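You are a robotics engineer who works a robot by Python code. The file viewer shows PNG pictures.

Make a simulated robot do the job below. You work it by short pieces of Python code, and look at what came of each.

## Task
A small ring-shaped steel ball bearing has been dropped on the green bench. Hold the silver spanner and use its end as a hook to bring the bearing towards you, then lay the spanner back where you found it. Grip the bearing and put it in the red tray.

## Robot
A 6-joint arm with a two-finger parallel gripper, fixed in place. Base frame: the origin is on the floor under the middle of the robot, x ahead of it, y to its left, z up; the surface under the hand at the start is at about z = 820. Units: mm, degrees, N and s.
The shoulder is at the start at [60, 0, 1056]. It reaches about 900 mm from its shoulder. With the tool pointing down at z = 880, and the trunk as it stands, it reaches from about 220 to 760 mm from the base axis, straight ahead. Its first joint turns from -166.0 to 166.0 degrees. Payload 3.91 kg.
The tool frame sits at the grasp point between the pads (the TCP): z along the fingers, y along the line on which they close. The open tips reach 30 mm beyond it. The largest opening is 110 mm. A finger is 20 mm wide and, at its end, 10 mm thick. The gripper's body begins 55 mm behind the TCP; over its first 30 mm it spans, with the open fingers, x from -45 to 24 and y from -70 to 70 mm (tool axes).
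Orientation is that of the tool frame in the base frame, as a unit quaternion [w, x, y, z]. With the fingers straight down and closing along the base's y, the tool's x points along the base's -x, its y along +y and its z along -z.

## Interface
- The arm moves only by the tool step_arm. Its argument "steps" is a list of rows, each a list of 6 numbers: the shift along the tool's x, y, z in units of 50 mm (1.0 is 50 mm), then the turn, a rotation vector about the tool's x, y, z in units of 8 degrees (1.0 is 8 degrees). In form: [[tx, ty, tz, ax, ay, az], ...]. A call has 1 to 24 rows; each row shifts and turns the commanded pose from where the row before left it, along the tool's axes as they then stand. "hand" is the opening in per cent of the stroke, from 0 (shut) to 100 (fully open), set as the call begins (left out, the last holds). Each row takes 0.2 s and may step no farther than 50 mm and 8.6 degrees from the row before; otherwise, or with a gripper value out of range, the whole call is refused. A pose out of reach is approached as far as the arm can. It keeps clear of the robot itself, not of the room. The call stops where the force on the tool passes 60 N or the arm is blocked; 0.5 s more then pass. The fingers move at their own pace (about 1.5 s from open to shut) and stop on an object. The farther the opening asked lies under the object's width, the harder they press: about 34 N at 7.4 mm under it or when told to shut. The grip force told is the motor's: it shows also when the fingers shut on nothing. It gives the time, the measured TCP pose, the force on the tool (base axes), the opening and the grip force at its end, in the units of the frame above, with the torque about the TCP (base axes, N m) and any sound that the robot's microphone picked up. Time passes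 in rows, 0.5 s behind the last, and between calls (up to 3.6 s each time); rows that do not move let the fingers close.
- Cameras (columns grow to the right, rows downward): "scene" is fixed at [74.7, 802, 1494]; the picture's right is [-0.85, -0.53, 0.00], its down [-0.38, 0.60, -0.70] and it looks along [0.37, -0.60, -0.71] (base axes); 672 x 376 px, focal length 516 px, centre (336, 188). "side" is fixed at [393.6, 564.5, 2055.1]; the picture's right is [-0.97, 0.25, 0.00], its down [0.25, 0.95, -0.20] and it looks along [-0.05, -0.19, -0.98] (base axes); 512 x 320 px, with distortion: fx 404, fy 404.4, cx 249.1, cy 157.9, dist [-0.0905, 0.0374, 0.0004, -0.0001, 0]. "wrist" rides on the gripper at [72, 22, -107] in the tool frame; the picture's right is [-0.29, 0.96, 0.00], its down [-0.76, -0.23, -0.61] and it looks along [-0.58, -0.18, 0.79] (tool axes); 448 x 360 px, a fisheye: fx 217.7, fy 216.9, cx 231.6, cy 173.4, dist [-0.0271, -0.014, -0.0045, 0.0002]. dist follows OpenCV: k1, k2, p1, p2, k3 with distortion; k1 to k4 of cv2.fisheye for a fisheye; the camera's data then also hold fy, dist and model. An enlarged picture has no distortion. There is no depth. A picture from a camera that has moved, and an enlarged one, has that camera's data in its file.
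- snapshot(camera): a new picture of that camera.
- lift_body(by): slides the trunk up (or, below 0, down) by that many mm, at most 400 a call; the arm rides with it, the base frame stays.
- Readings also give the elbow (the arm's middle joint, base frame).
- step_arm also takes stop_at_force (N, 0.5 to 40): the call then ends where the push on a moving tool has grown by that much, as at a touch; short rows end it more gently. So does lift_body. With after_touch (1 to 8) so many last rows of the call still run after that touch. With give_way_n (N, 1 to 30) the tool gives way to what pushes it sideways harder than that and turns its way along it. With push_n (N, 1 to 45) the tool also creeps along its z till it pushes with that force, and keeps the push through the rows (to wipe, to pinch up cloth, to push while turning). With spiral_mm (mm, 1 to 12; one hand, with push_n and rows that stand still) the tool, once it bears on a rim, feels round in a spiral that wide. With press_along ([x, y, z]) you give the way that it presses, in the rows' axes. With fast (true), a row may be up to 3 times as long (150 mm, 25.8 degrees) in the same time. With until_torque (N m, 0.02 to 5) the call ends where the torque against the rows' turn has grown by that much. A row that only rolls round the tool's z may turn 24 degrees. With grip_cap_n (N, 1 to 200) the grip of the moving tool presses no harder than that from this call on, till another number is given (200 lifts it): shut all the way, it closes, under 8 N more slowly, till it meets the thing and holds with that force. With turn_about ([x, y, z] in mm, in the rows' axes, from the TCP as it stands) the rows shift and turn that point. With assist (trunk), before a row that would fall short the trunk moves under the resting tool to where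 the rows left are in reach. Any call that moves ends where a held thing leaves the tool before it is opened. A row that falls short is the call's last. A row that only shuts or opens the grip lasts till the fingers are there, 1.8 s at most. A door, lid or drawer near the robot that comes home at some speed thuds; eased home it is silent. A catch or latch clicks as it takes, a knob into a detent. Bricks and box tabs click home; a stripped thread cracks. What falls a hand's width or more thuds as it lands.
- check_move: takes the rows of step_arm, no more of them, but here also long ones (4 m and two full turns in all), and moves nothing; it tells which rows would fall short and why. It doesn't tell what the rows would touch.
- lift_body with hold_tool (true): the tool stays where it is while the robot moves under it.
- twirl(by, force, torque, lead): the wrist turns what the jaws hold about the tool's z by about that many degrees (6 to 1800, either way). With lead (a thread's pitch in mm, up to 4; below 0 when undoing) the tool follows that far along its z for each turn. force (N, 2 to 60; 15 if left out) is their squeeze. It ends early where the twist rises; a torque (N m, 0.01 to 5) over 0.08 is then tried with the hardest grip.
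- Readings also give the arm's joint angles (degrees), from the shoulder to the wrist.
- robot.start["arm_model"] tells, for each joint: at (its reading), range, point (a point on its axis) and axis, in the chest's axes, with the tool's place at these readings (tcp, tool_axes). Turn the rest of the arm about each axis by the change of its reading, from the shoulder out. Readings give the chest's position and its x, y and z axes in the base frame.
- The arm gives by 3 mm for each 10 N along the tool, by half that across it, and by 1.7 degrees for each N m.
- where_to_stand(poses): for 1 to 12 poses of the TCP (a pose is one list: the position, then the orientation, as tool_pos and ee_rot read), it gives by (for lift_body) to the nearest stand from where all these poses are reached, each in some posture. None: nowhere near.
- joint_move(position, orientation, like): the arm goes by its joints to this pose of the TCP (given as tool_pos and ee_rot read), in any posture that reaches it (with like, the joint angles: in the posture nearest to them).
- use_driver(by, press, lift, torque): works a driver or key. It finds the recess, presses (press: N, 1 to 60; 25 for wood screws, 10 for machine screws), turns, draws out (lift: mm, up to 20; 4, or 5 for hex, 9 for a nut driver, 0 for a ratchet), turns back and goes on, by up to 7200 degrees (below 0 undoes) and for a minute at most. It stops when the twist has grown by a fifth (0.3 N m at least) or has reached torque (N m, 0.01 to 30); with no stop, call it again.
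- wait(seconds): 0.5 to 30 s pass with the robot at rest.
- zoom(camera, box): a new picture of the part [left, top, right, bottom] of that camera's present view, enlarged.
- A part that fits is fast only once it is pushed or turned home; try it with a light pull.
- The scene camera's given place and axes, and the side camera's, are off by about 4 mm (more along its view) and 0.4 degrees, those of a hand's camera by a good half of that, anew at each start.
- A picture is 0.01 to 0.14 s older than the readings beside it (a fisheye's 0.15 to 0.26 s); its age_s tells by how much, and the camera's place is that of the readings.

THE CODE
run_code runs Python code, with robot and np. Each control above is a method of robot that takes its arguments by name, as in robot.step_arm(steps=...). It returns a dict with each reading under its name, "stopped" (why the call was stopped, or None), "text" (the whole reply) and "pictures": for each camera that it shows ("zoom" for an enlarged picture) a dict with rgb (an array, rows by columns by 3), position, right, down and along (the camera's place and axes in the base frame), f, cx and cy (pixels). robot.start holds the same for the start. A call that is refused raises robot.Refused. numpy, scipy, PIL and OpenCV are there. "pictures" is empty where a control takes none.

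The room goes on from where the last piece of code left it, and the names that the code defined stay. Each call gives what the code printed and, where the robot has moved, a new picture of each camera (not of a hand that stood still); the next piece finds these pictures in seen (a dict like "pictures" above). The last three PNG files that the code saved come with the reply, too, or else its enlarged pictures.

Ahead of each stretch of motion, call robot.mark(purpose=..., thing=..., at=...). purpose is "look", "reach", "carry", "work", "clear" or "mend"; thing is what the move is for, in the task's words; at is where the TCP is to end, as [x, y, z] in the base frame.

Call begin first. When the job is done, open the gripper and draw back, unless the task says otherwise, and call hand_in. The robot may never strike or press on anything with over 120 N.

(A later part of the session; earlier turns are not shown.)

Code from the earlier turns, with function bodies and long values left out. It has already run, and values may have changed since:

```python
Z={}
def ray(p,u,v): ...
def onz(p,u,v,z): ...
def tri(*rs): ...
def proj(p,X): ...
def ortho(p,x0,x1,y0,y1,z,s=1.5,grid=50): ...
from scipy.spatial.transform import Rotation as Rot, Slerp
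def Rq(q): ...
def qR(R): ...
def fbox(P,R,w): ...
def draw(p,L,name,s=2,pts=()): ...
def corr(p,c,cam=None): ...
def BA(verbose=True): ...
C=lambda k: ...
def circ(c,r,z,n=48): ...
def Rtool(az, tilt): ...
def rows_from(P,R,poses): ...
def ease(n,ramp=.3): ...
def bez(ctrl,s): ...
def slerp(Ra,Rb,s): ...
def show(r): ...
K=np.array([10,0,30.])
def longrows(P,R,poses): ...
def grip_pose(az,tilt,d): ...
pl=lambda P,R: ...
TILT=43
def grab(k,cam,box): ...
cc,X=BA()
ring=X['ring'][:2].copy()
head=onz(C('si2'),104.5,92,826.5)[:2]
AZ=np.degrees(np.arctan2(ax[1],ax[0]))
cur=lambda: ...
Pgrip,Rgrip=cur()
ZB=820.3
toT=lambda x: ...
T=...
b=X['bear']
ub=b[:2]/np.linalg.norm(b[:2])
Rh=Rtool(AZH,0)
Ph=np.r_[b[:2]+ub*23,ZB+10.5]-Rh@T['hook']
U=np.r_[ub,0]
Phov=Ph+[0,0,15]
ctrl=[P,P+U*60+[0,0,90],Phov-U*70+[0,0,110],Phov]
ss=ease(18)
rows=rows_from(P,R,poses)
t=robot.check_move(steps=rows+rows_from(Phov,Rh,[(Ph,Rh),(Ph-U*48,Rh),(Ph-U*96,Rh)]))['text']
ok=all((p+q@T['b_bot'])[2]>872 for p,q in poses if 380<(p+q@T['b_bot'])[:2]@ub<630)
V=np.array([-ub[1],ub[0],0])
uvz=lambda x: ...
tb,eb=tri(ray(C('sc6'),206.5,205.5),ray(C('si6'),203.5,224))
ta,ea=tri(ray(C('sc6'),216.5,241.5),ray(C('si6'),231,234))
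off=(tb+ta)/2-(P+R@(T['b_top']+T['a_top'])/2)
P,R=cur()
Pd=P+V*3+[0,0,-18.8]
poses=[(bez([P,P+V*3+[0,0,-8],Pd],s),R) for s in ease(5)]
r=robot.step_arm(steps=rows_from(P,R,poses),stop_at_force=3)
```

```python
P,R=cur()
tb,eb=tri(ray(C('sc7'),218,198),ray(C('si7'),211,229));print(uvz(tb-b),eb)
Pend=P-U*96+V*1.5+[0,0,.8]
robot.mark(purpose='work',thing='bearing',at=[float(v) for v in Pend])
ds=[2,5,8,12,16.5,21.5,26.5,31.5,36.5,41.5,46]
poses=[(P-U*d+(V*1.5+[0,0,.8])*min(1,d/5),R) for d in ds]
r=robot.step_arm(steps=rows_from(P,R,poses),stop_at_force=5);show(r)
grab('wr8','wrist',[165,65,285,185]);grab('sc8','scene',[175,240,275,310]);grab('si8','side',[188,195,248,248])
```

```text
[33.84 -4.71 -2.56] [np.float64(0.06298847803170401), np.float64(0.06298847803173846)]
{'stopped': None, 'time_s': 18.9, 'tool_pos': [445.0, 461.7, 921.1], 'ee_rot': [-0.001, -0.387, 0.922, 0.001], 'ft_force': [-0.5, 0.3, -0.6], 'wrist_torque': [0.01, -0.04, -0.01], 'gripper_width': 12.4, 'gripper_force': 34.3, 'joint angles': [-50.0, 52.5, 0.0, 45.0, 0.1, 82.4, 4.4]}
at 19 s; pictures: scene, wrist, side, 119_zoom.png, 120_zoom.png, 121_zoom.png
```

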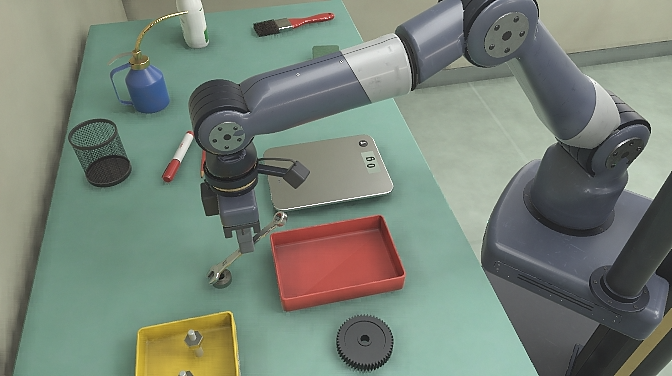

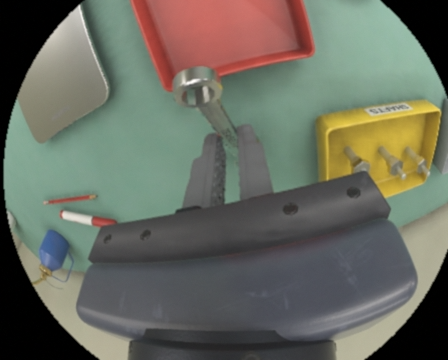

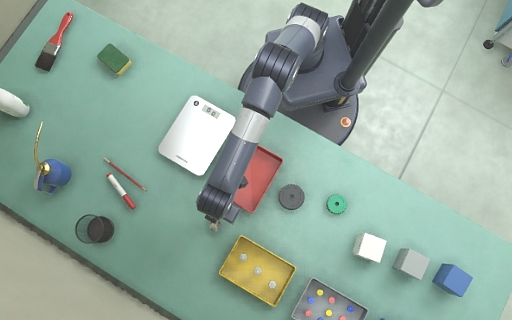

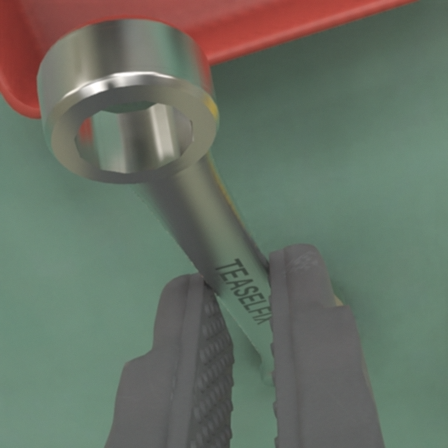

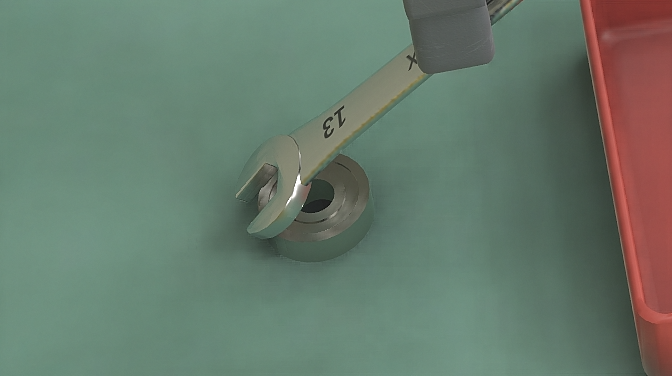

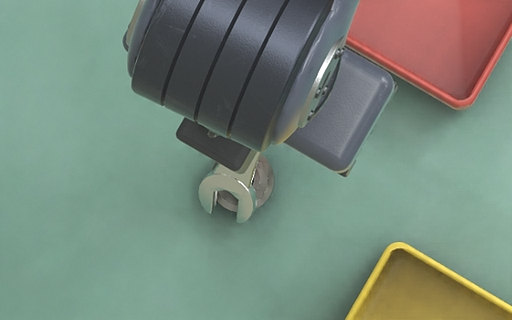

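```python
grab('sc8b','scene',[193,260,255,296]);grab('si8b','side',[195,207,235,240])
P,R=cur()
tb,eb=tri(ray(C('sc8'),236,195),ray(C('si8'),211,214));ta,ea=tri(ray(C('sc8'),247,230),ray(C('si8'),237,222))
b2=onz(C('sc8'),314,196,b[2])
print('bearing',uvz(b2));print(uvz(tb-b2),eb,uvz(ta-b2),ea)
print('in tool',R.T@(tb-off-P),T['b_top'],R.T@(ta-off-P),T['a_top'])
draw(C('sc8b'),circ(b2,16,b[2]),'a.png');draw(C('si8b'),circ(b2,16,b[2]),'b.png')
```

```text
bearing [688.87   2.8  827.72]
[21.74 -4.83  1.17] [np.float64(0.0521481919508197), np.float64(0.05214819195092867)] [19.08  8.58  1.78] [np.float64(0.35947228076259674), np.float64(0.3594722807624539)]
in tool [-71.31  -2.92  91.45] [-68.73  -4.64  96.27] [-68.57  10.48  90.88] [-65.5   10.4   93.24]
at 19 s; pictures: a.png, b.png
```

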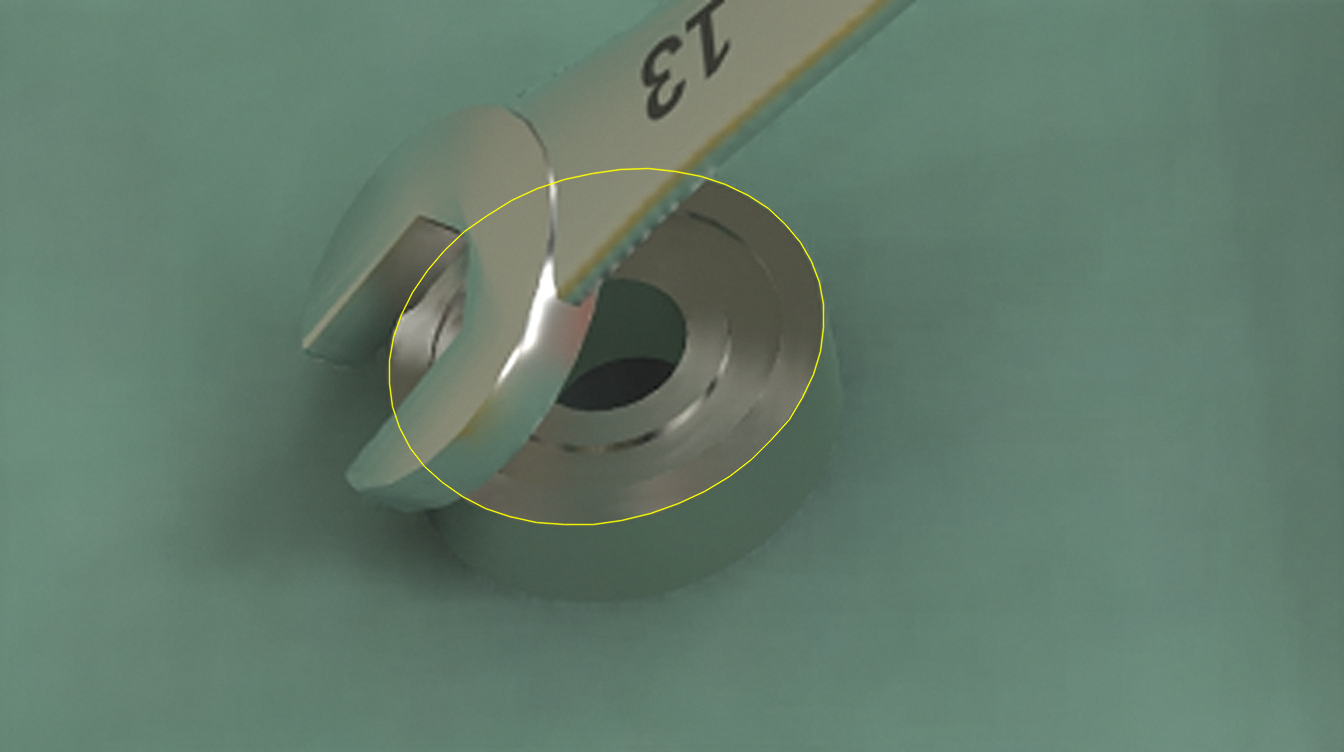

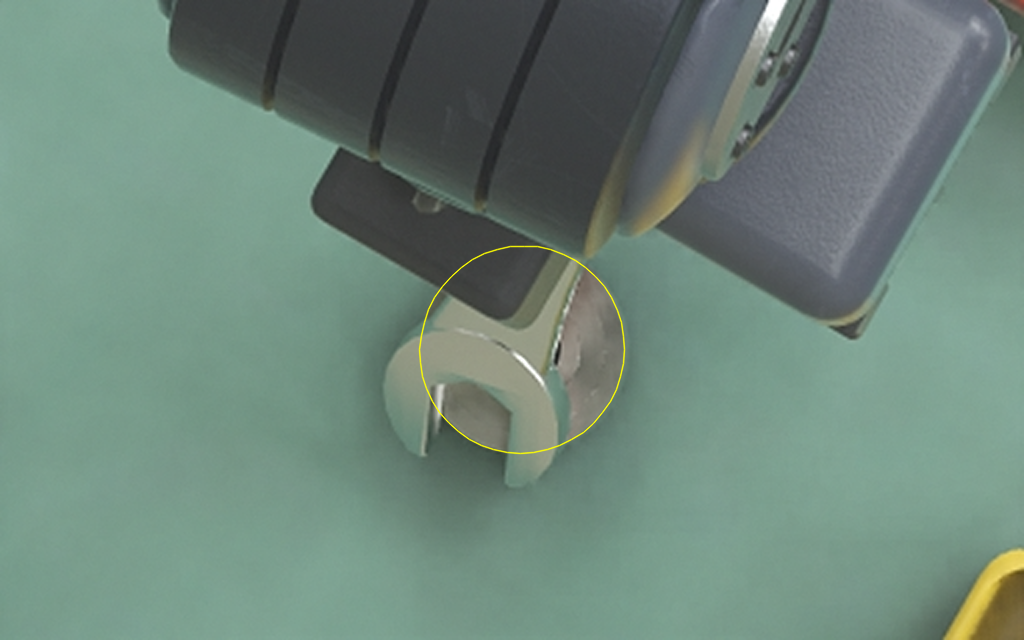

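```python
P,R=cur()
Qw=tb-off+5.5*(-np.sin(np.radians(41))*U-np.cos(np.radians(41))*np.array([0,0,1.]));Qt=R.T@(Qw-P)
plan=[(2.5,1.3,-.8),(6,3,-3),(9.5,3.2,-4.5)]
for d in(2,5,9,13,17,21,25,29):
    dt=9.5+d*.25;plan.append((dt,14.6+7.5/np.tan(np.radians(41+dt))-18.1-d,-4.5))
poses=[]
for dt,du,dz in plan:
    Rn=Rot.from_rotvec(V*np.radians(dt)).as_matrix()@R;Pn=Qw+U*du+[0,0,dz]-Rn@Qt;poses.append((Pn,Rn))
    print(dt,uvz(Pn),uvz(Rn[:,2]),round(np.linalg.norm(Pn-Rn[:,2]*205-[60,0,956])))
rows=rows_from(P,R,poses)
t=robot.check_move(steps=rows)['text'];print(t)
if t.startswith('every') and poses[-1][1][:,2]@U<0 and max(np.linalg.norm(p-q[:,2]*205-[60,0,956]) for p,q in poses)<680:
    robot.mark(purpose='work',thing='bearing',at=[float(v) for v in poses[-1][0]])
    r=robot.step_arm(steps=rows,stop_at_force=5);show(r);print(poses[-1][0])
    grab('wr9','wrist',[165,65,285,185]);grab('sc9','scene',[190,235,290,305]);grab('si9','side',[192,188,252,241])
```

```text
2.5 [646.78   1.93 923.16] [-0.04  0.   -1.  ] 639
6 [654.61   1.93 924.64] [-0.11  0.   -0.99] 659
9.5 [661.16   1.93 926.44] [-0.17  0.   -0.99] 677
10.0 [659.46   1.93 926.88] [-0.17  0.   -0.98] 677
10.75 [657.69   1.93 927.53] [-0.19  0.   -0.98] 678
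11.75 [655.34   1.93 928.36] [-0.2   0.   -0.98] 679
12.75 [653.02   1.93 929.16] [-0.22  0.   -0.98] 681
13.75 [650.72   1.93 929.92] [-0.24  0.   -0.97] 682
14.75 [648.44   1.93 930.65] [-0.26  0.   -0.97] 683
15.75 [646.17   1.93 931.35] [-0.27  0.   -0.96] 684
16.75 [643.92   1.93 932.02] [-0.29  0.   -0.96] 685
every row is in reach
at 19 s; pictures: scene, wrist, side
```

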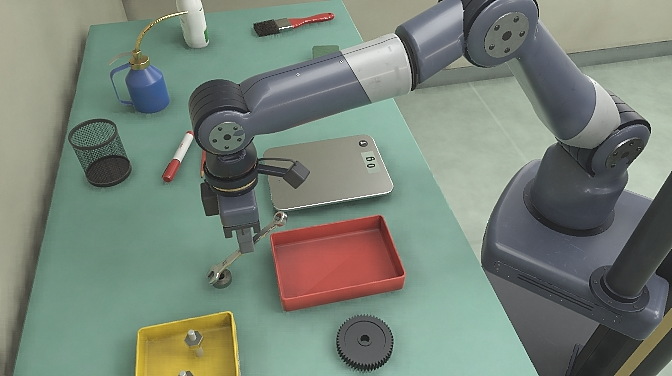

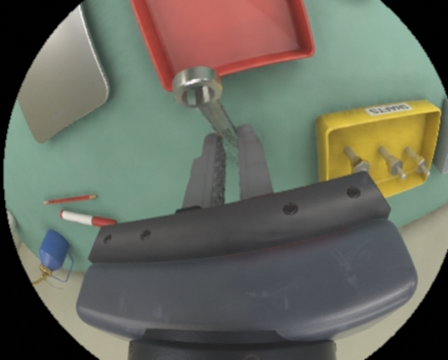

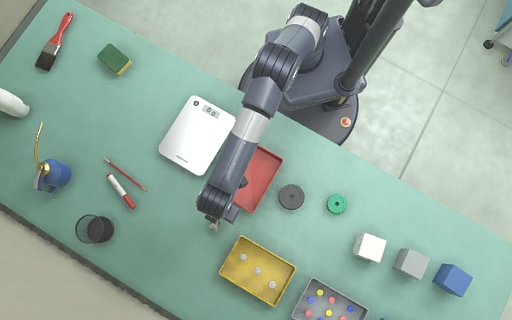

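```python
plan=[(2.5,1.3,-.8),(6,3,-3),(9,3.3,-4.5)]
for d in(2,5,9,13.5,18,22.5,27,31):
    dt=9+d*.19;plan.append((dt,14.6+7.5/np.tan(np.radians(41+dt))-18.1-d,-4.5))
poses=[]
for dt,du,dz in plan:
    Rn=Rot.from_rotvec(V*np.radians(dt)).as_matrix()@R;Pn=Qw+U*du+[0,0,dz]-Rn@Qt;poses.append((Pn,Rn))
print([round(np.linalg.norm(p-q[:,2]*205-[60,0,956])) for p,q in poses])
rows=rows_from(P,R,poses)
robot.mark(purpose='work',thing='bearing',at=[float(v) for v in poses[-1][0]])
r=robot.step_arm(steps=rows,stop_at_force=5);show(r);print(poses[-1][0])
grab('wr9','wrist',[165,65,285,185]);grab('sc9','scene',[210,255,272,291]);grab('si9','side',[192,188,252,241])
```

```text
[639, 659, 675, 674, 674, 674, 674, 674, 674, 674, 674]
{'stopped': None, 'time_s': 21.6, 'tool_pos': [442.9, 459.6, 930.0], 'ee_rot': [-0.119, -0.385, 0.914, -0.049], 'ft_force': [-0.1, -0.1, -0.9], 'wrist_torque': [0.0, -0.02, -0.02], 'gripper_width': 12.4, 'gripper_force': 33.9, 'joint angles': [-49.7, 63.5, 0.0, 24.0, 1.3, 107.2, 4.3]}
[443.22 459.86 930.75]
at 22 s; pictures: scene, wrist, side, 128_zoom.png, 129_zoom.png, 130_zoom.png
```

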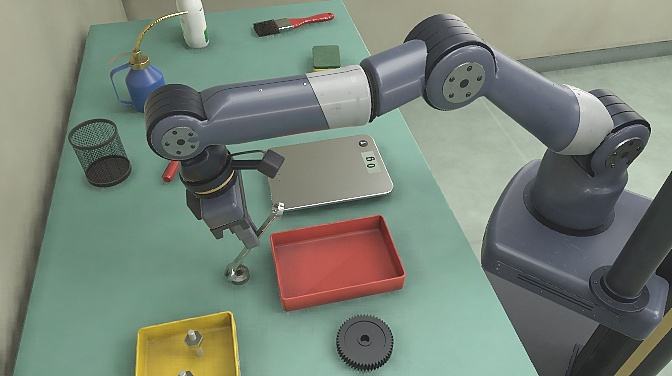

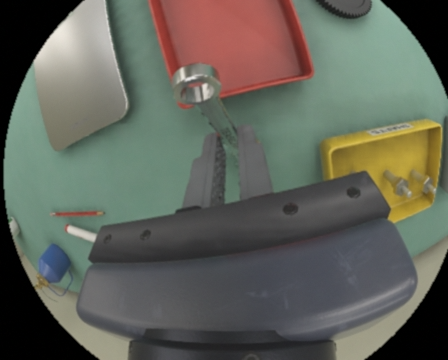

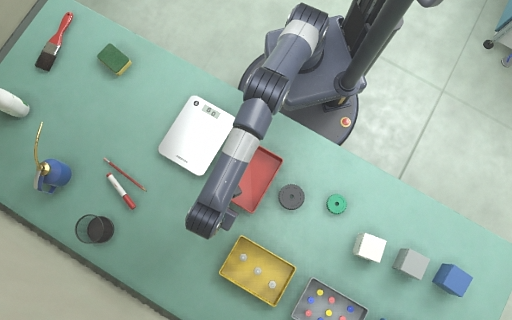

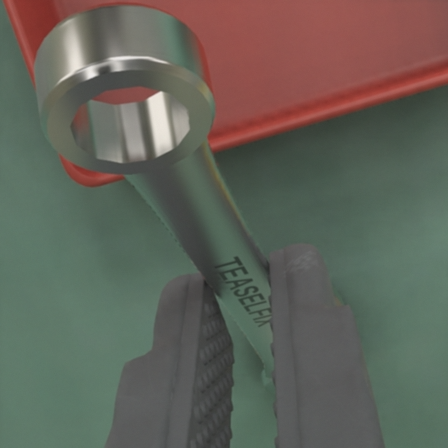

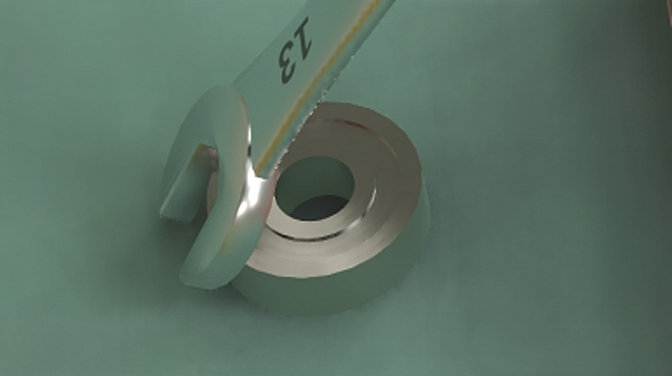

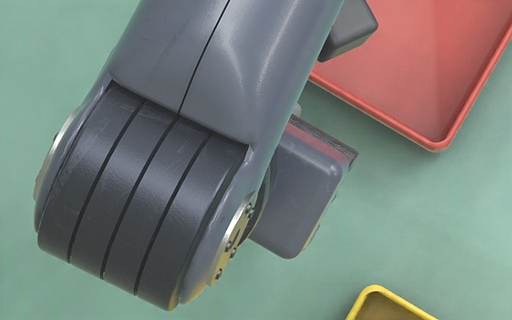

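```python
P,R=cur()
b3=onz(C('sc9'),314,189,b[2]);print('bearing',uvz(b3))
def onv(p,u,v,vv):
    o,d=ray(p,u,v);return o+d*(vv-o@V)/(d@V)
tb=onv(C('sc9'),160,213,(P+R@np.array([-73,-3.2,90])+off)@V);print('b_top rel',uvz(tb-b3),R.T@(tb-off-P))
th=54
Qw=tb-off+5.5*(-np.sin(np.radians(th))*U-np.cos(np.radians(th))*np.array([0,0,1.]));Qt=R.T@(Qw-P)
hq=(Qw+off-b3)[2];print('prong bottom under top',hq)
D=b3@U-628.5;sink=float(np.clip(-7.3-hq,-2,0));print(D,sink)
assert 25<D<42
poses=[]
for s in ease(10,.2):
    Rn=Rot.from_rotvec(V*np.radians(.18*D*s)).as_matrix()@R;poses.append((Qw-U*D*s+[0,0,sink*s]-Rn@Qt,Rn))
robot.mark(purpose='work',thing='bearing',at=[float(v) for v in poses[-1][0]])
r=robot.step_arm(steps=rows_from(P,R,poses),stop_at_force=5);show(r);print(poses[-1][0])
grab('wr10','wrist',[160,50,290,180]);grab('sc10','scene',[200,180,330,300]);grab('si10','side',[192,178,262,241])
```

```text
bearing [660.98   3.01 827.72]
b_top rel [23.27 -5.06 -5.29] [-73.51  -3.2   91.15]
prong bottom under top -8.520393990859588
32.47510953241613 0.0
{'stopped': None, 'time_s': 24.0, 'tool_pos': [429.5, 444.8, 934.1], 'ee_rot': [-0.163, -0.382, 0.907, -0.068], 'ft_force': [0.6, 0.2, -0.8], 'wrist_torque': [0.0, 0.03, 0.02], 'gripper_width': 12.4, 'gripper_force': 33.9, 'joint angles': [-49.7, 62.8, 0.0, 25.6, 1.7, 111.7, 4.4]}
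[428.26 444.5  933.84]
at 24 s; pictures: scene, wrist, side, 133_zoom.png, 134_zoom.png, 135_zoom.png
```

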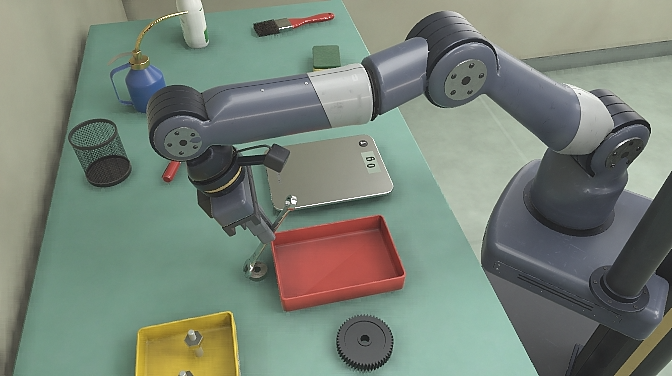

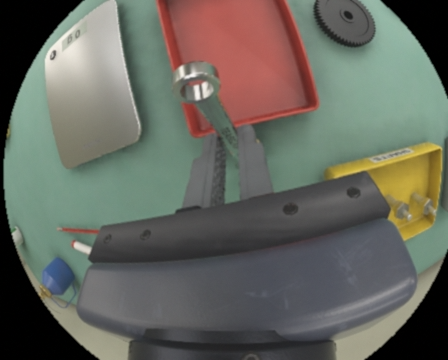

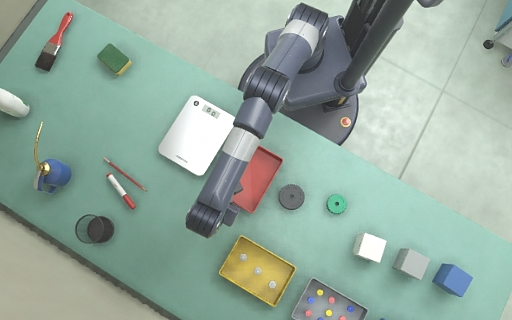

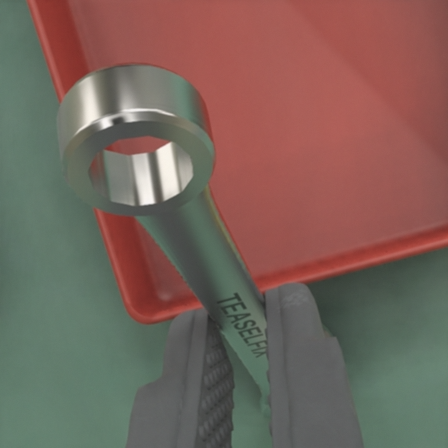

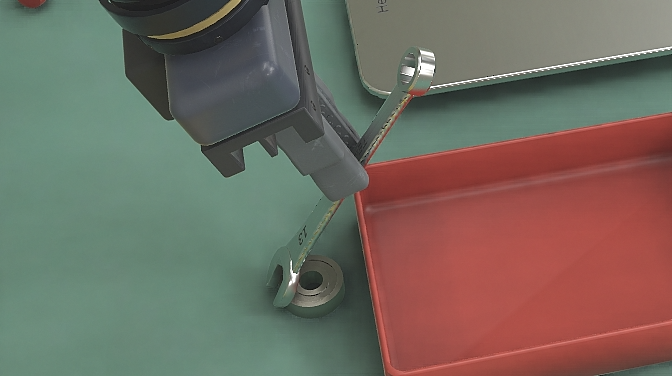

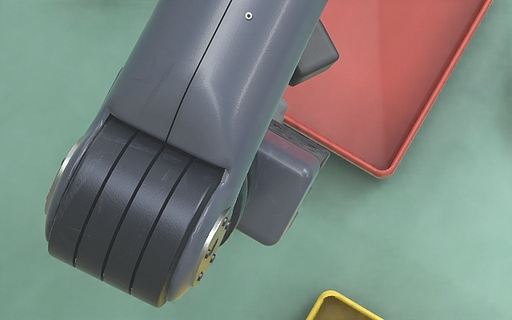

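```python
P,R=cur()
b4=onz(C('sc10'),311,280,b[2]);print('bearing',uvz(b4),b4)
def in_tool_y0(k,u,v):
    p=C(k);o,d=ray(p,u,v);d=Z[k]['R'].T@d;o=np.array([72.3,22.0,-105.6]);return o+d*(0.5-o[1])/d[1],d
def ringang(k,u,v):
    p=C(k);_,d=ray(p,u,v);d=Z[k]['R'].T@d;o=np.array([72.3,22.0,-105.6]);piv=np.array([7.2,0,27.])
    ts=np.linspace(60,115,2000);q=o+ts[:,None]*d;i=np.argmin(abs(np.linalg.norm(q-piv,axis=1)-60.4));e=q[i]-piv
    return np.degrees(np.arctan2(-e[2],e[0])),q[i]
a0=ringang('wr4',143,157);a1=ringang('wr8',134,137);a2=ringang('wr9',130,124);a3=ringang('wr10',141,171);print(a0,a1,a2,a3)
dA=a0[0]-a3[0];print('pivot',dA);assert 3<dA<7.5
piv=np.array([7.2,0,27.])
Rb=Rtool(AZ+.4,TILT-dA);Pb=Pgrip+Rgrip@piv-Rb@piv
Rrel=Rb.T@Rtool(AZ+.4,TILT);T2={k:piv+Rrel@(v-piv) for k,v in T.items()};print(T2)
Pbh=Pb+[0,0,14]
ctrl=[P,P+[0,0,110]-U*5,P+[0,0,70]-U*130,Pbh+U*50+[0,0,100],Pbh+[0,0,45],Pbh]
ss=ease(21,.25)
poses=[(bez(ctrl,s),slerp(R,Rb,s)) for s in ss]
for p,q in poses:
    print(uvz(p+q@T2['b_bot']).round(),uvz(p+q@T2['ring']).round(),'reach',round(np.linalg.norm(p-q[:,2]*205-[60,0,956])))
rows=rows_from(P,R,poses)
t=robot.check_move(steps=rows+rows_from(Pbh,Rb,[(Pb,Rb)]))['text'];print(t)
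ok=all((p+q@T2['b_bot'])[2]>870 for p,q in poses if 380<(p+q@T2['b_bot'])[:2]@ub<630)
if t.startswith('every') and ok:
    robot.mark(purpose='carry',thing='silver spanner',at=[float(v) for v in Pb])
    r=robot.step_arm(steps=rows);show(r);print(Pbh,qR(Rb))
    grab('wr11','wrist',[165,45,285,185]);grab('sc11','scene',[410,165,510,275]);grab('si11','side',[238,85,308,135])
    P,R=cur()
    for k in('wr11','sc11','si11'): draw(C(k),circ(X['ring'],10.5,X['ring'][2])+[(np.r_[ring,826],np.r_[head,826])],k+'.png',s=1 if k[0]=='w' else 2,pts=[P+R@v for v in T2.values()])
```

```text
bearing [632.48   2.6  827.72] [438.42 455.88 827.72]
(np.float64(47.005218859521634), array([ 48.38,   1.13, -17.17])) (np.float64(44.29540985141427), array([ 50.44,   0.53, -15.19])) (np.float64(42.15922472566857), array([ 51.97,   0.24, -13.54])) (np.float64(41.41895080420023), array([ 52.5 ,   0.12, -12.96]))
pivot 5.586268055321405
{'a_top': array([-71.6 ,  10.4 ,  85.85]), 'b_top': array([-75.11,  -4.64,  88.55]), 'a_bot': array([-68.44,  10.41,  89.98]), 'b_bot': array([-71.96,  -4.63,  92.68]), 'ring': array([ 50.7 ,   0.68, -11.35]), 'head': array([-63.77,  -0.59,  79.25]), 'hook': array([-62.3 ,   0.12,  85.3 ])}
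[654.  -4. 826.] [574.   3. 966.] reach 671
[654.  -7. 836.] [573.   4. 974.] reach 670
[653. -11. 850.] [569.   7. 986.] reach 667
[647. -18. 867.] [561.  11. 999.] reach 659
[635. -26. 883.] [ 546.   15. 1010.] reach 644
[614. -36. 895.] [ 524.   20. 1015.] reach 620
[588. -47. 902.] [ 498.   25. 1015.] reach 590
[558. -57. 904.] [ 471.   29. 1009.] reach 557
[525. -66. 904.] [442.  33. 999.] reach 522
[491. -76. 901.] [414.  36. 987.] reach 487
[457. -84. 896.] [387.  39. 972.] reach 453
[425. -92. 890.] [363.  41. 956.] reach 421
[394. -99. 882.] [343.  42. 939.] reach 392
[ 366. -106.  874.] [326.  43. 921.] reach 368
[ 341. -110.  865.] [314.  44. 902.] reach 348
[ 320. -114.  856.] [306.  44. 884.] reach 334
[ 305. -116.  848.] [304.  43. 869.] reach 327
[ 296. -117.  842.] [304.  43. 857.] reach 324
[ 290. -118.  838.] [305.  42. 849.] reach 324
[ 288. -118.  835.] [307.  42. 844.] reach 324
[ 287. -118.  834.] [307.  42. 842.] reach 324
every row is in reach
{'stopped': None, 'time_s': 29.2, 'tool_pos': [214.1, 213.8, 865.4], 'ee_rot': [0.29, 0.395, 0.861, -0.134], 'ft_force': [-0.9, -0.1, 0.1], 'wrist_torque': [0.03, 0.03, 0.01], 'gripper_width': 12.4, 'gripper_force': 33.7, 'joint angles': [-76.6, 23.3, 0.0, 115.6, -31.9, 68.5, 145.1]}
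[214.   213.16 864.25] [0.29122943738056395, 0.39677415408401956, 0.8600609195528696, -0.13435363825287144]
at 29 s; pictures: scene, wrist, side, wr11.png, sc11.png, si11.png
```

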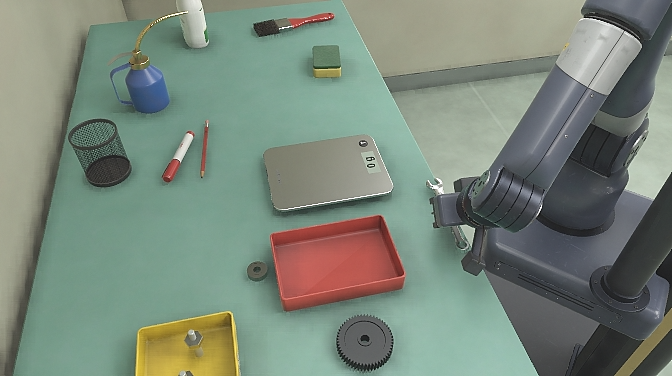

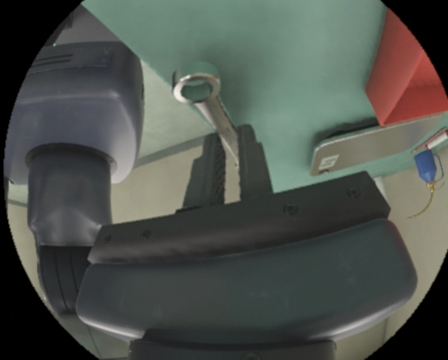

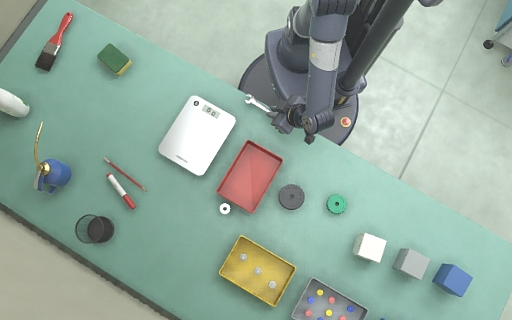

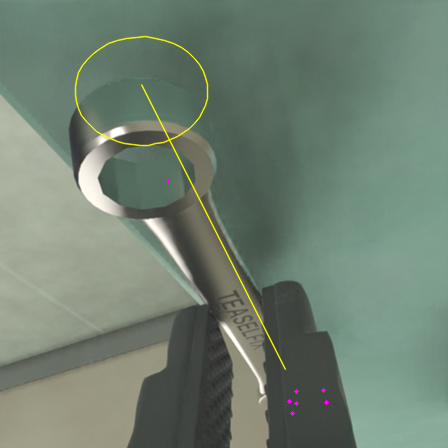

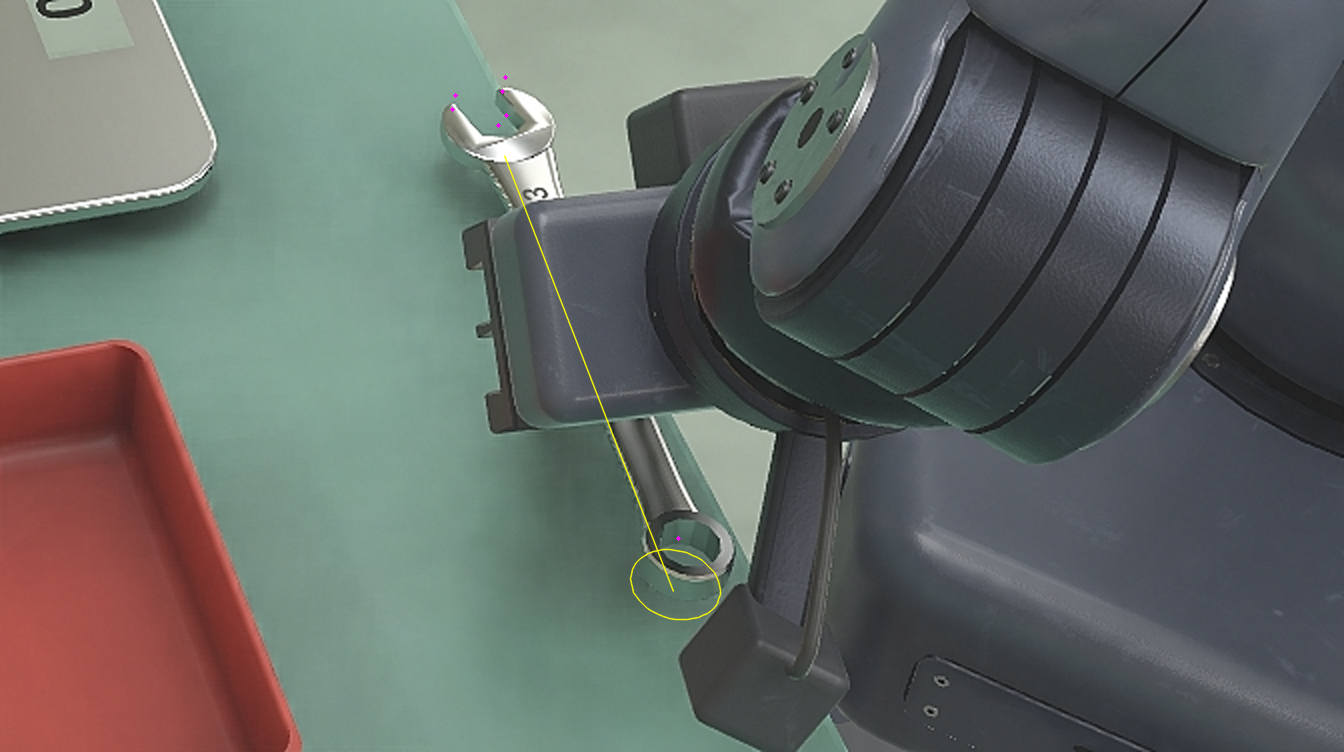

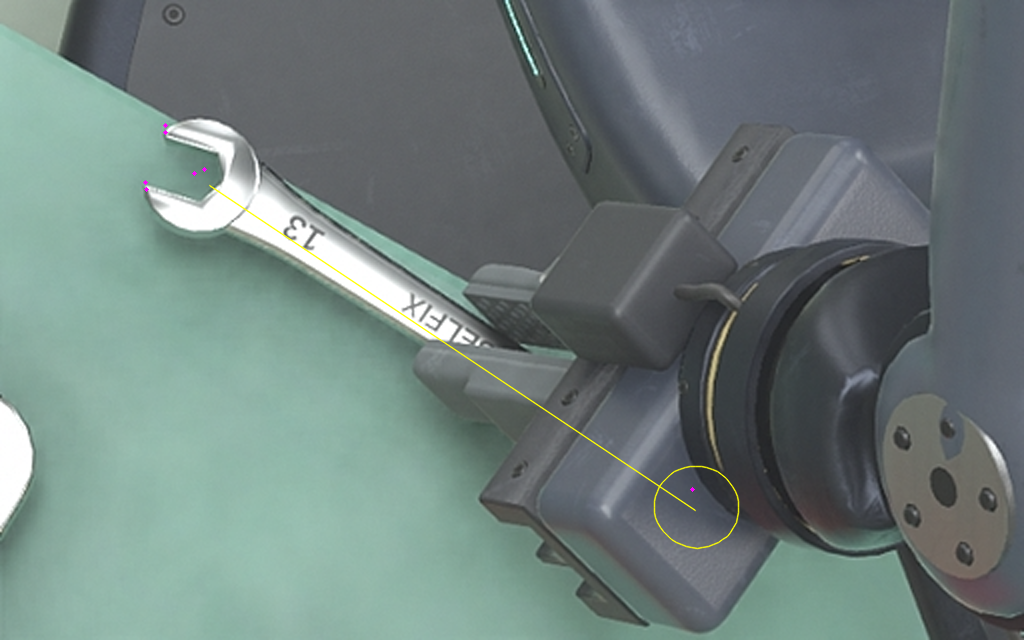

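```python
P,R=cur()
a4=ringang('wr11',147,176);print(a0[0]-a4[0])
tb,eb=tri(ray(C('sc11'),251,45),ray(C('si11'),83,67));print(tb,eb,P+R@T2['b_top'])
Rb2=Rtool(AZ+.1,TILT-dA+.8);Pb2=Pgrip+Rgrip@piv-Rb2@piv+U*.7
poses=[(Pb2+[0,0,h],Rb2) for h in(12,8,4.5,2.5,1.3,.5,-.2,-.8,-1.4)]
r=robot.step_arm(steps=rows_from(P,R,poses),stop_at_force=2.5);show(r)
P,R=cur();print('corner',P+R@K)
grab('wr12','wrist',[165,45,285,185]);grab('sc12','scene',[410,170,510,290]);grab('si12','side',[238,85,308,135])
for k in('wr12','sc12','si12'): draw(C(k),circ(X['ring'],10.5,X['ring'][2]),k+'.png',s=1 if k[0]=='w' else 2,pts=[X['jawa'],X['jawb']])
```

```text
5.728400340926392
[284.55 125.67 836.64] [np.float64(0.03810592062948028), np.float64(0.03810592062954506)] [284.47 124.75 840.43]
{'stopped': "stopped in row 9: the force on the tool changed by as much as was asked; the commanded pose now lies on the row's line, as far along as the tool got", 'time_s': 31.4, 'tool_pos': [214.3, 212.7, 850.0], 'ee_rot': [0.297, 0.397, 0.857, -0.14], 'ft_force': [1.0, 0.2, -0.5], 'wrist_torque': [-0.03, -0.01, 0.02], 'gripper_width': 12.4, 'gripper_force': 33.9, 'joint angles': [-76.8, 26.5, 0.0, 115.6, -32.6, 67.0, 147.4]}
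corner [221.16 204.4  820.27]
at 31 s; pictures: scene, wrist, side, wr12.png, sc12.png, si12.png
```

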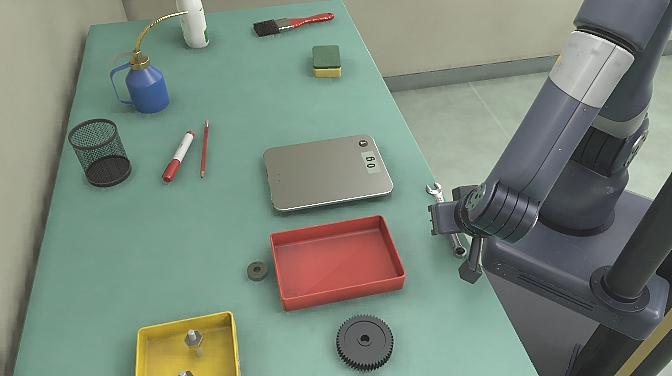

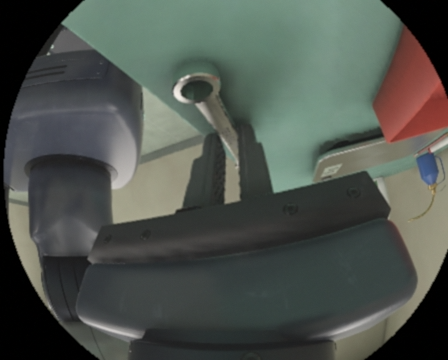

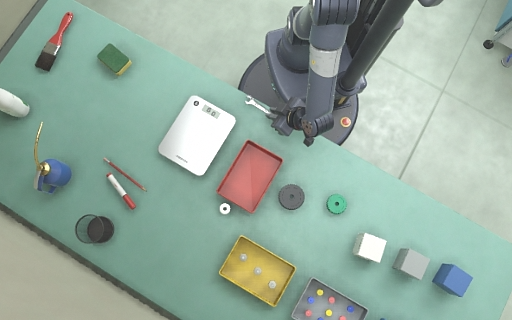

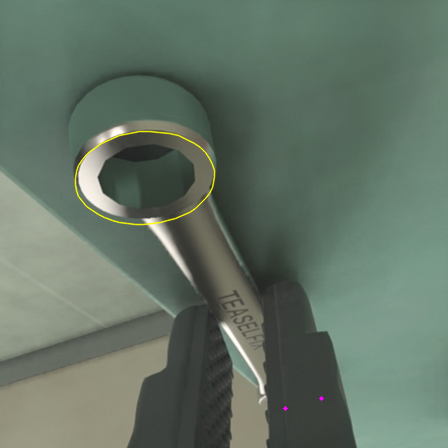

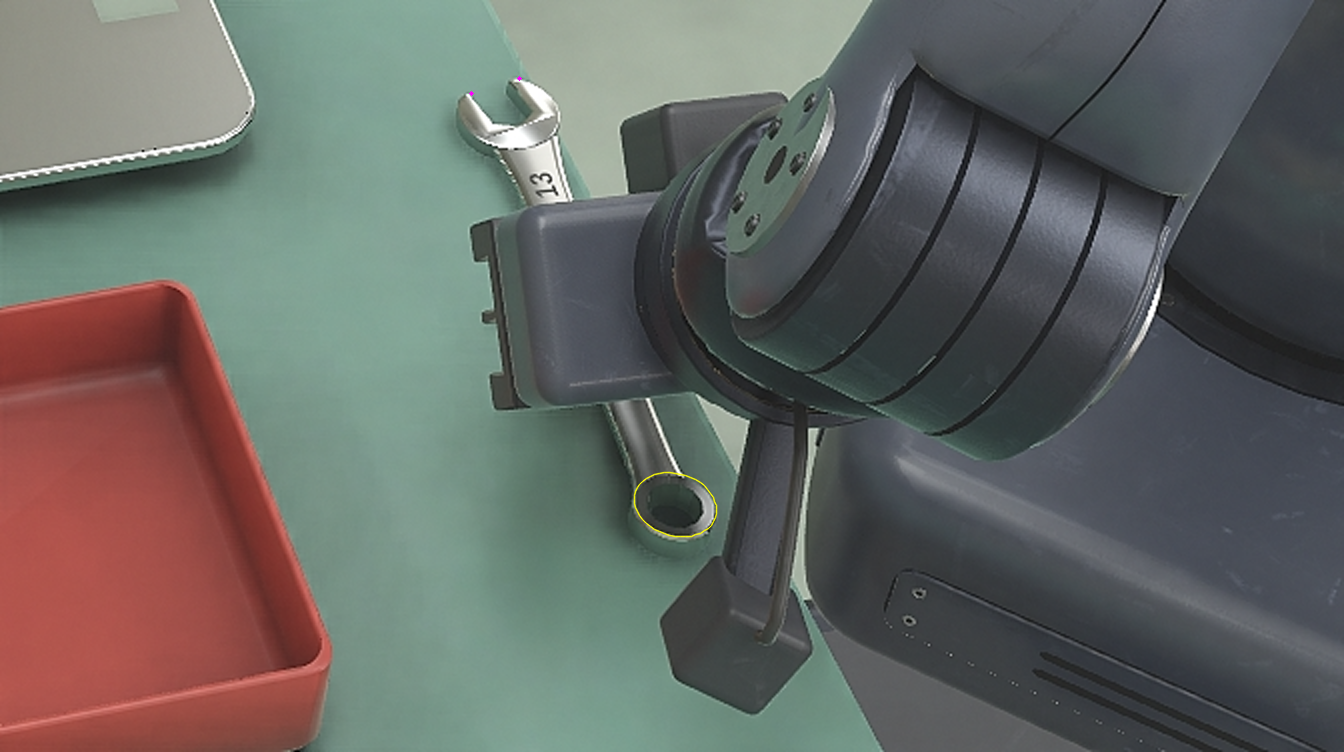

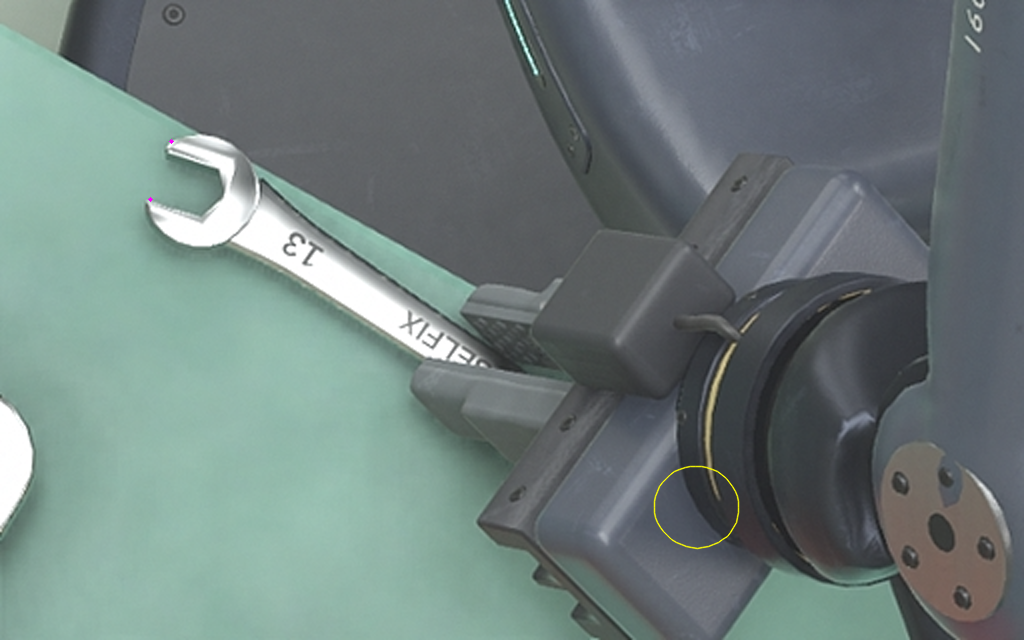

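```python
grab('sc13','scene',[227,252,289,290]);grab('si13','side',[199,183,251,235])
for k in('sc13','si13'): draw(C(k),circ(b4,16,b4[2])+circ(b4,6,b4[2]),k+'.png')
```

```text
at 31 s; pictures: sc13.png, si13.png
```

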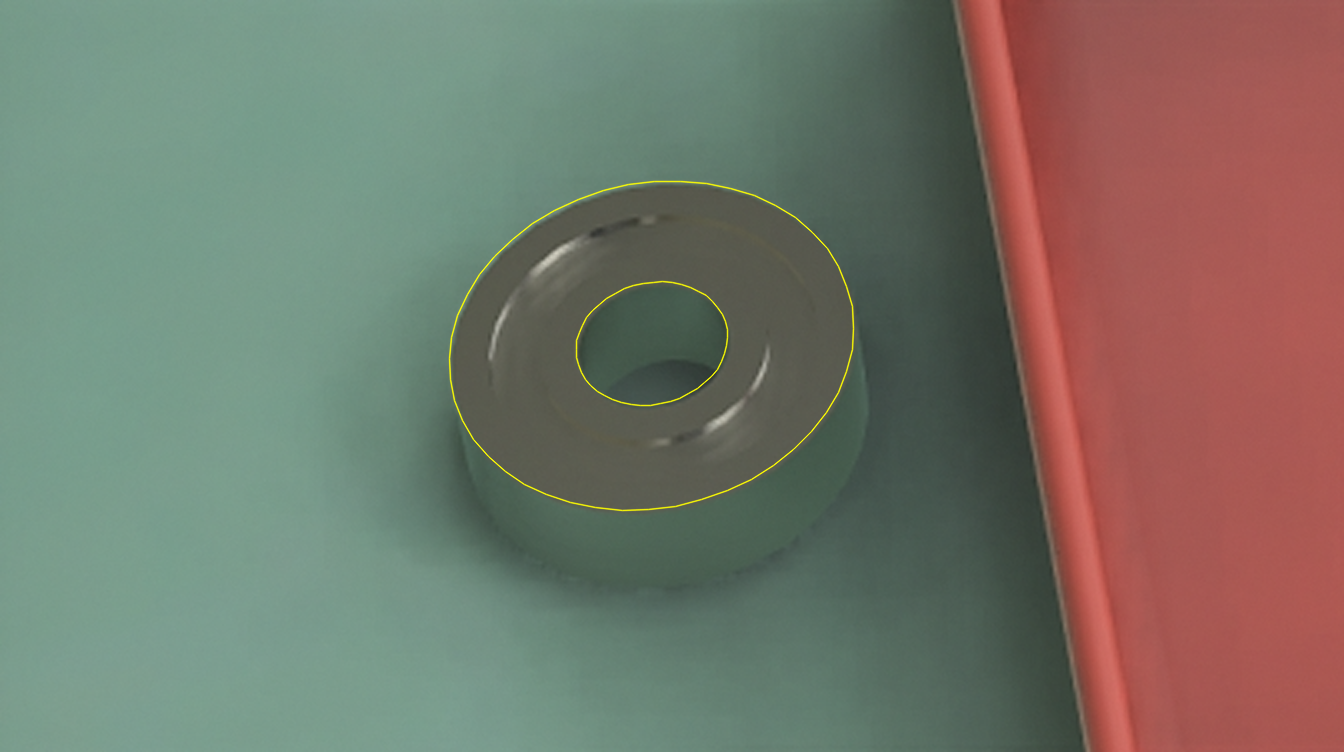

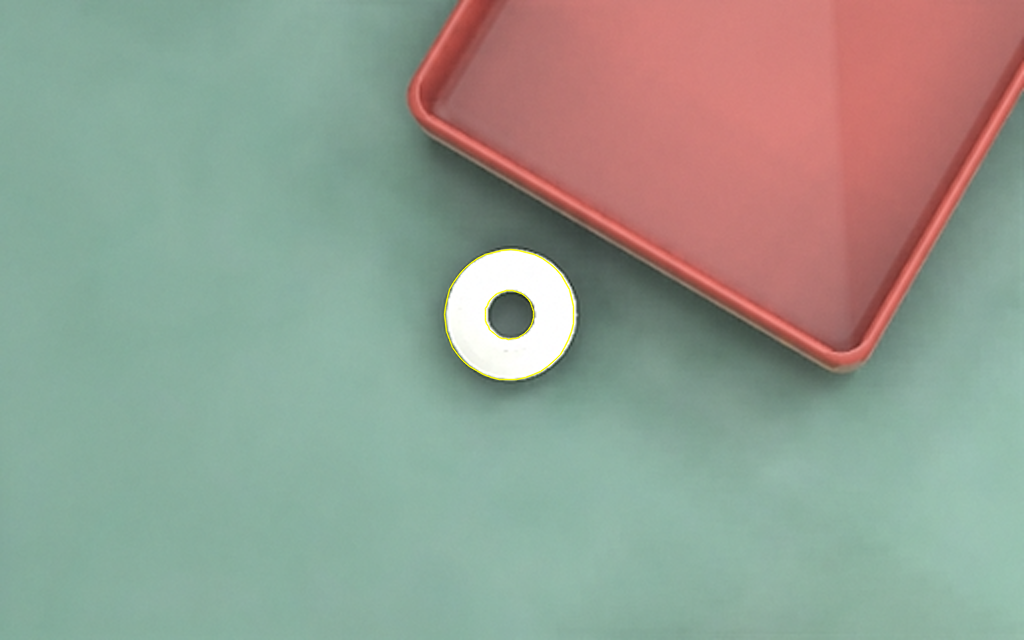

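```python
P,R=cur()
robot.mark(purpose='clear',thing='silver spanner',at=[float(v) for v in P])
r=robot.step_arm(steps=[[0]*6],hand=24);show(r)
P,R=cur()
Rk=Rtool(45,0);Pk=np.array([438.6,456.8,ZB+32]);Pkh=Pk+[0,0,7]
ctrl=[P,P+[0,0,90],P+U*110+[0,0,110],Pkh-U*20+[0,0,100],Pkh+[0,0,130],Pkh+[0,0,60],Pkh]
# even pace along the path
sg=np.linspace(0,1,400);pts=np.array([bez(ctrl,s) for s in sg]);al=np.r_[0,np.cumsum(np.linalg.norm(np.diff(pts,axis=0),axis=1))]
es=ease(20);sm=lambda x:np.clip(x,0,1)
poses=[(bez(ctrl,np.interp(e*al[-1],al,sg)),slerp(R,Rk,sm((e-.03)/.92))) for e in es]
for p,q in poses:
    c=np.array([uvz(x) for l in fbox(p,q,53) for x in l]);print(c.min(0).round(),c.max(0).round())
def clear(p,q):
    c=np.array([uvz(x) for l in fbox(p,q,53) for x in l]);return c[:,2].min()>875 or c[:,0].min()>613 or c[:,0].max()<395
rows=rows_from(P,R,poses)
t=robot.check_move(steps=rows)['text'];print(t)
if t.startswith('every') and all(clear(p,q) for p,q in poses) and r['gripper_width']>22:
    robot.mark(purpose='reach',thing='bearing',at=[float(v) for v in Pk])
    r=robot.step_arm(steps=rows,hand=48);show(r);print(Pkh)
    grab('wr14','wrist',[165,75,305,195]);grab('sc14','scene',[207,235,307,305]);grab('sc14s','scene',[400,170,500,270])
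```

```text
{'stopped': None, 'time_s': 31.9, 'tool_pos': [213.8, 212.2, 849.8], 'ee_rot': [0.298, 0.397, 0.857, -0.14], 'ft_force': [-0.5, 0.1, 1.5], 'wrist_torque': [0.01, 0.01, 0.0], 'gripper_width': 26.1, 'gripper_force': 0.1, 'joint angles': [-76.9, 26.5, 0.0, 115.7, -32.6, 67.1, 147.5]}
[262. -36. 823.] [338.  -1. 851.]
[263. -36. 831.] [338.  -1. 859.]
[267. -34. 843.] [341.  -2. 873.]
[276. -32. 859.] [350.  -3. 890.]
[294. -35. 874.] [369.   1. 907.]
[319. -37. 888.] [396.   6. 922.]
[350. -39. 898.] [426.  11. 934.]
[382. -41. 906.] [457.  17. 942.]
[415. -42. 912.] [488.  22. 948.]
[449. -43. 916.] [518.  26. 952.]
[484. -43. 920.] [547.  30. 955.]
[519. -42. 922.] [576.  34. 955.]
[554. -41. 921.] [605.  37. 952.]
[589. -39. 914.] [631.  39. 942.]
[611. -37. 893.] [645.  40. 918.]
[619. -35. 871.] [646.  40. 893.]
[622. -34. 853.] [644.  40. 873.]
[623. -34. 840.] [644.  40. 860.]
[623. -34. 832.] [644.  40. 852.]
[623. -34. 829.] [644.  40. 849.]
every row is in reach
{'stopped': None, 'time_s': 36.7, 'tool_pos': [440.8, 456.1, 860.2], 'ee_rot': [0.0, -0.38, 0.925, 0.002], 'ft_force': [0.2, 0.5, -0.1], 'wrist_torque': [0.0, 0.0, 0.0], 'gripper_width': 53.0, 'gripper_force': 0.0, 'joint angles': [-50.1, 54.5, 0.0, 52.1, 0.2, 73.3, 5.3]}
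[438.6 456.8 859.3]
at 37 s; pictures: scene, wrist, side, 153_zoom.png, 154_zoom.png, 155_zoom.png
```

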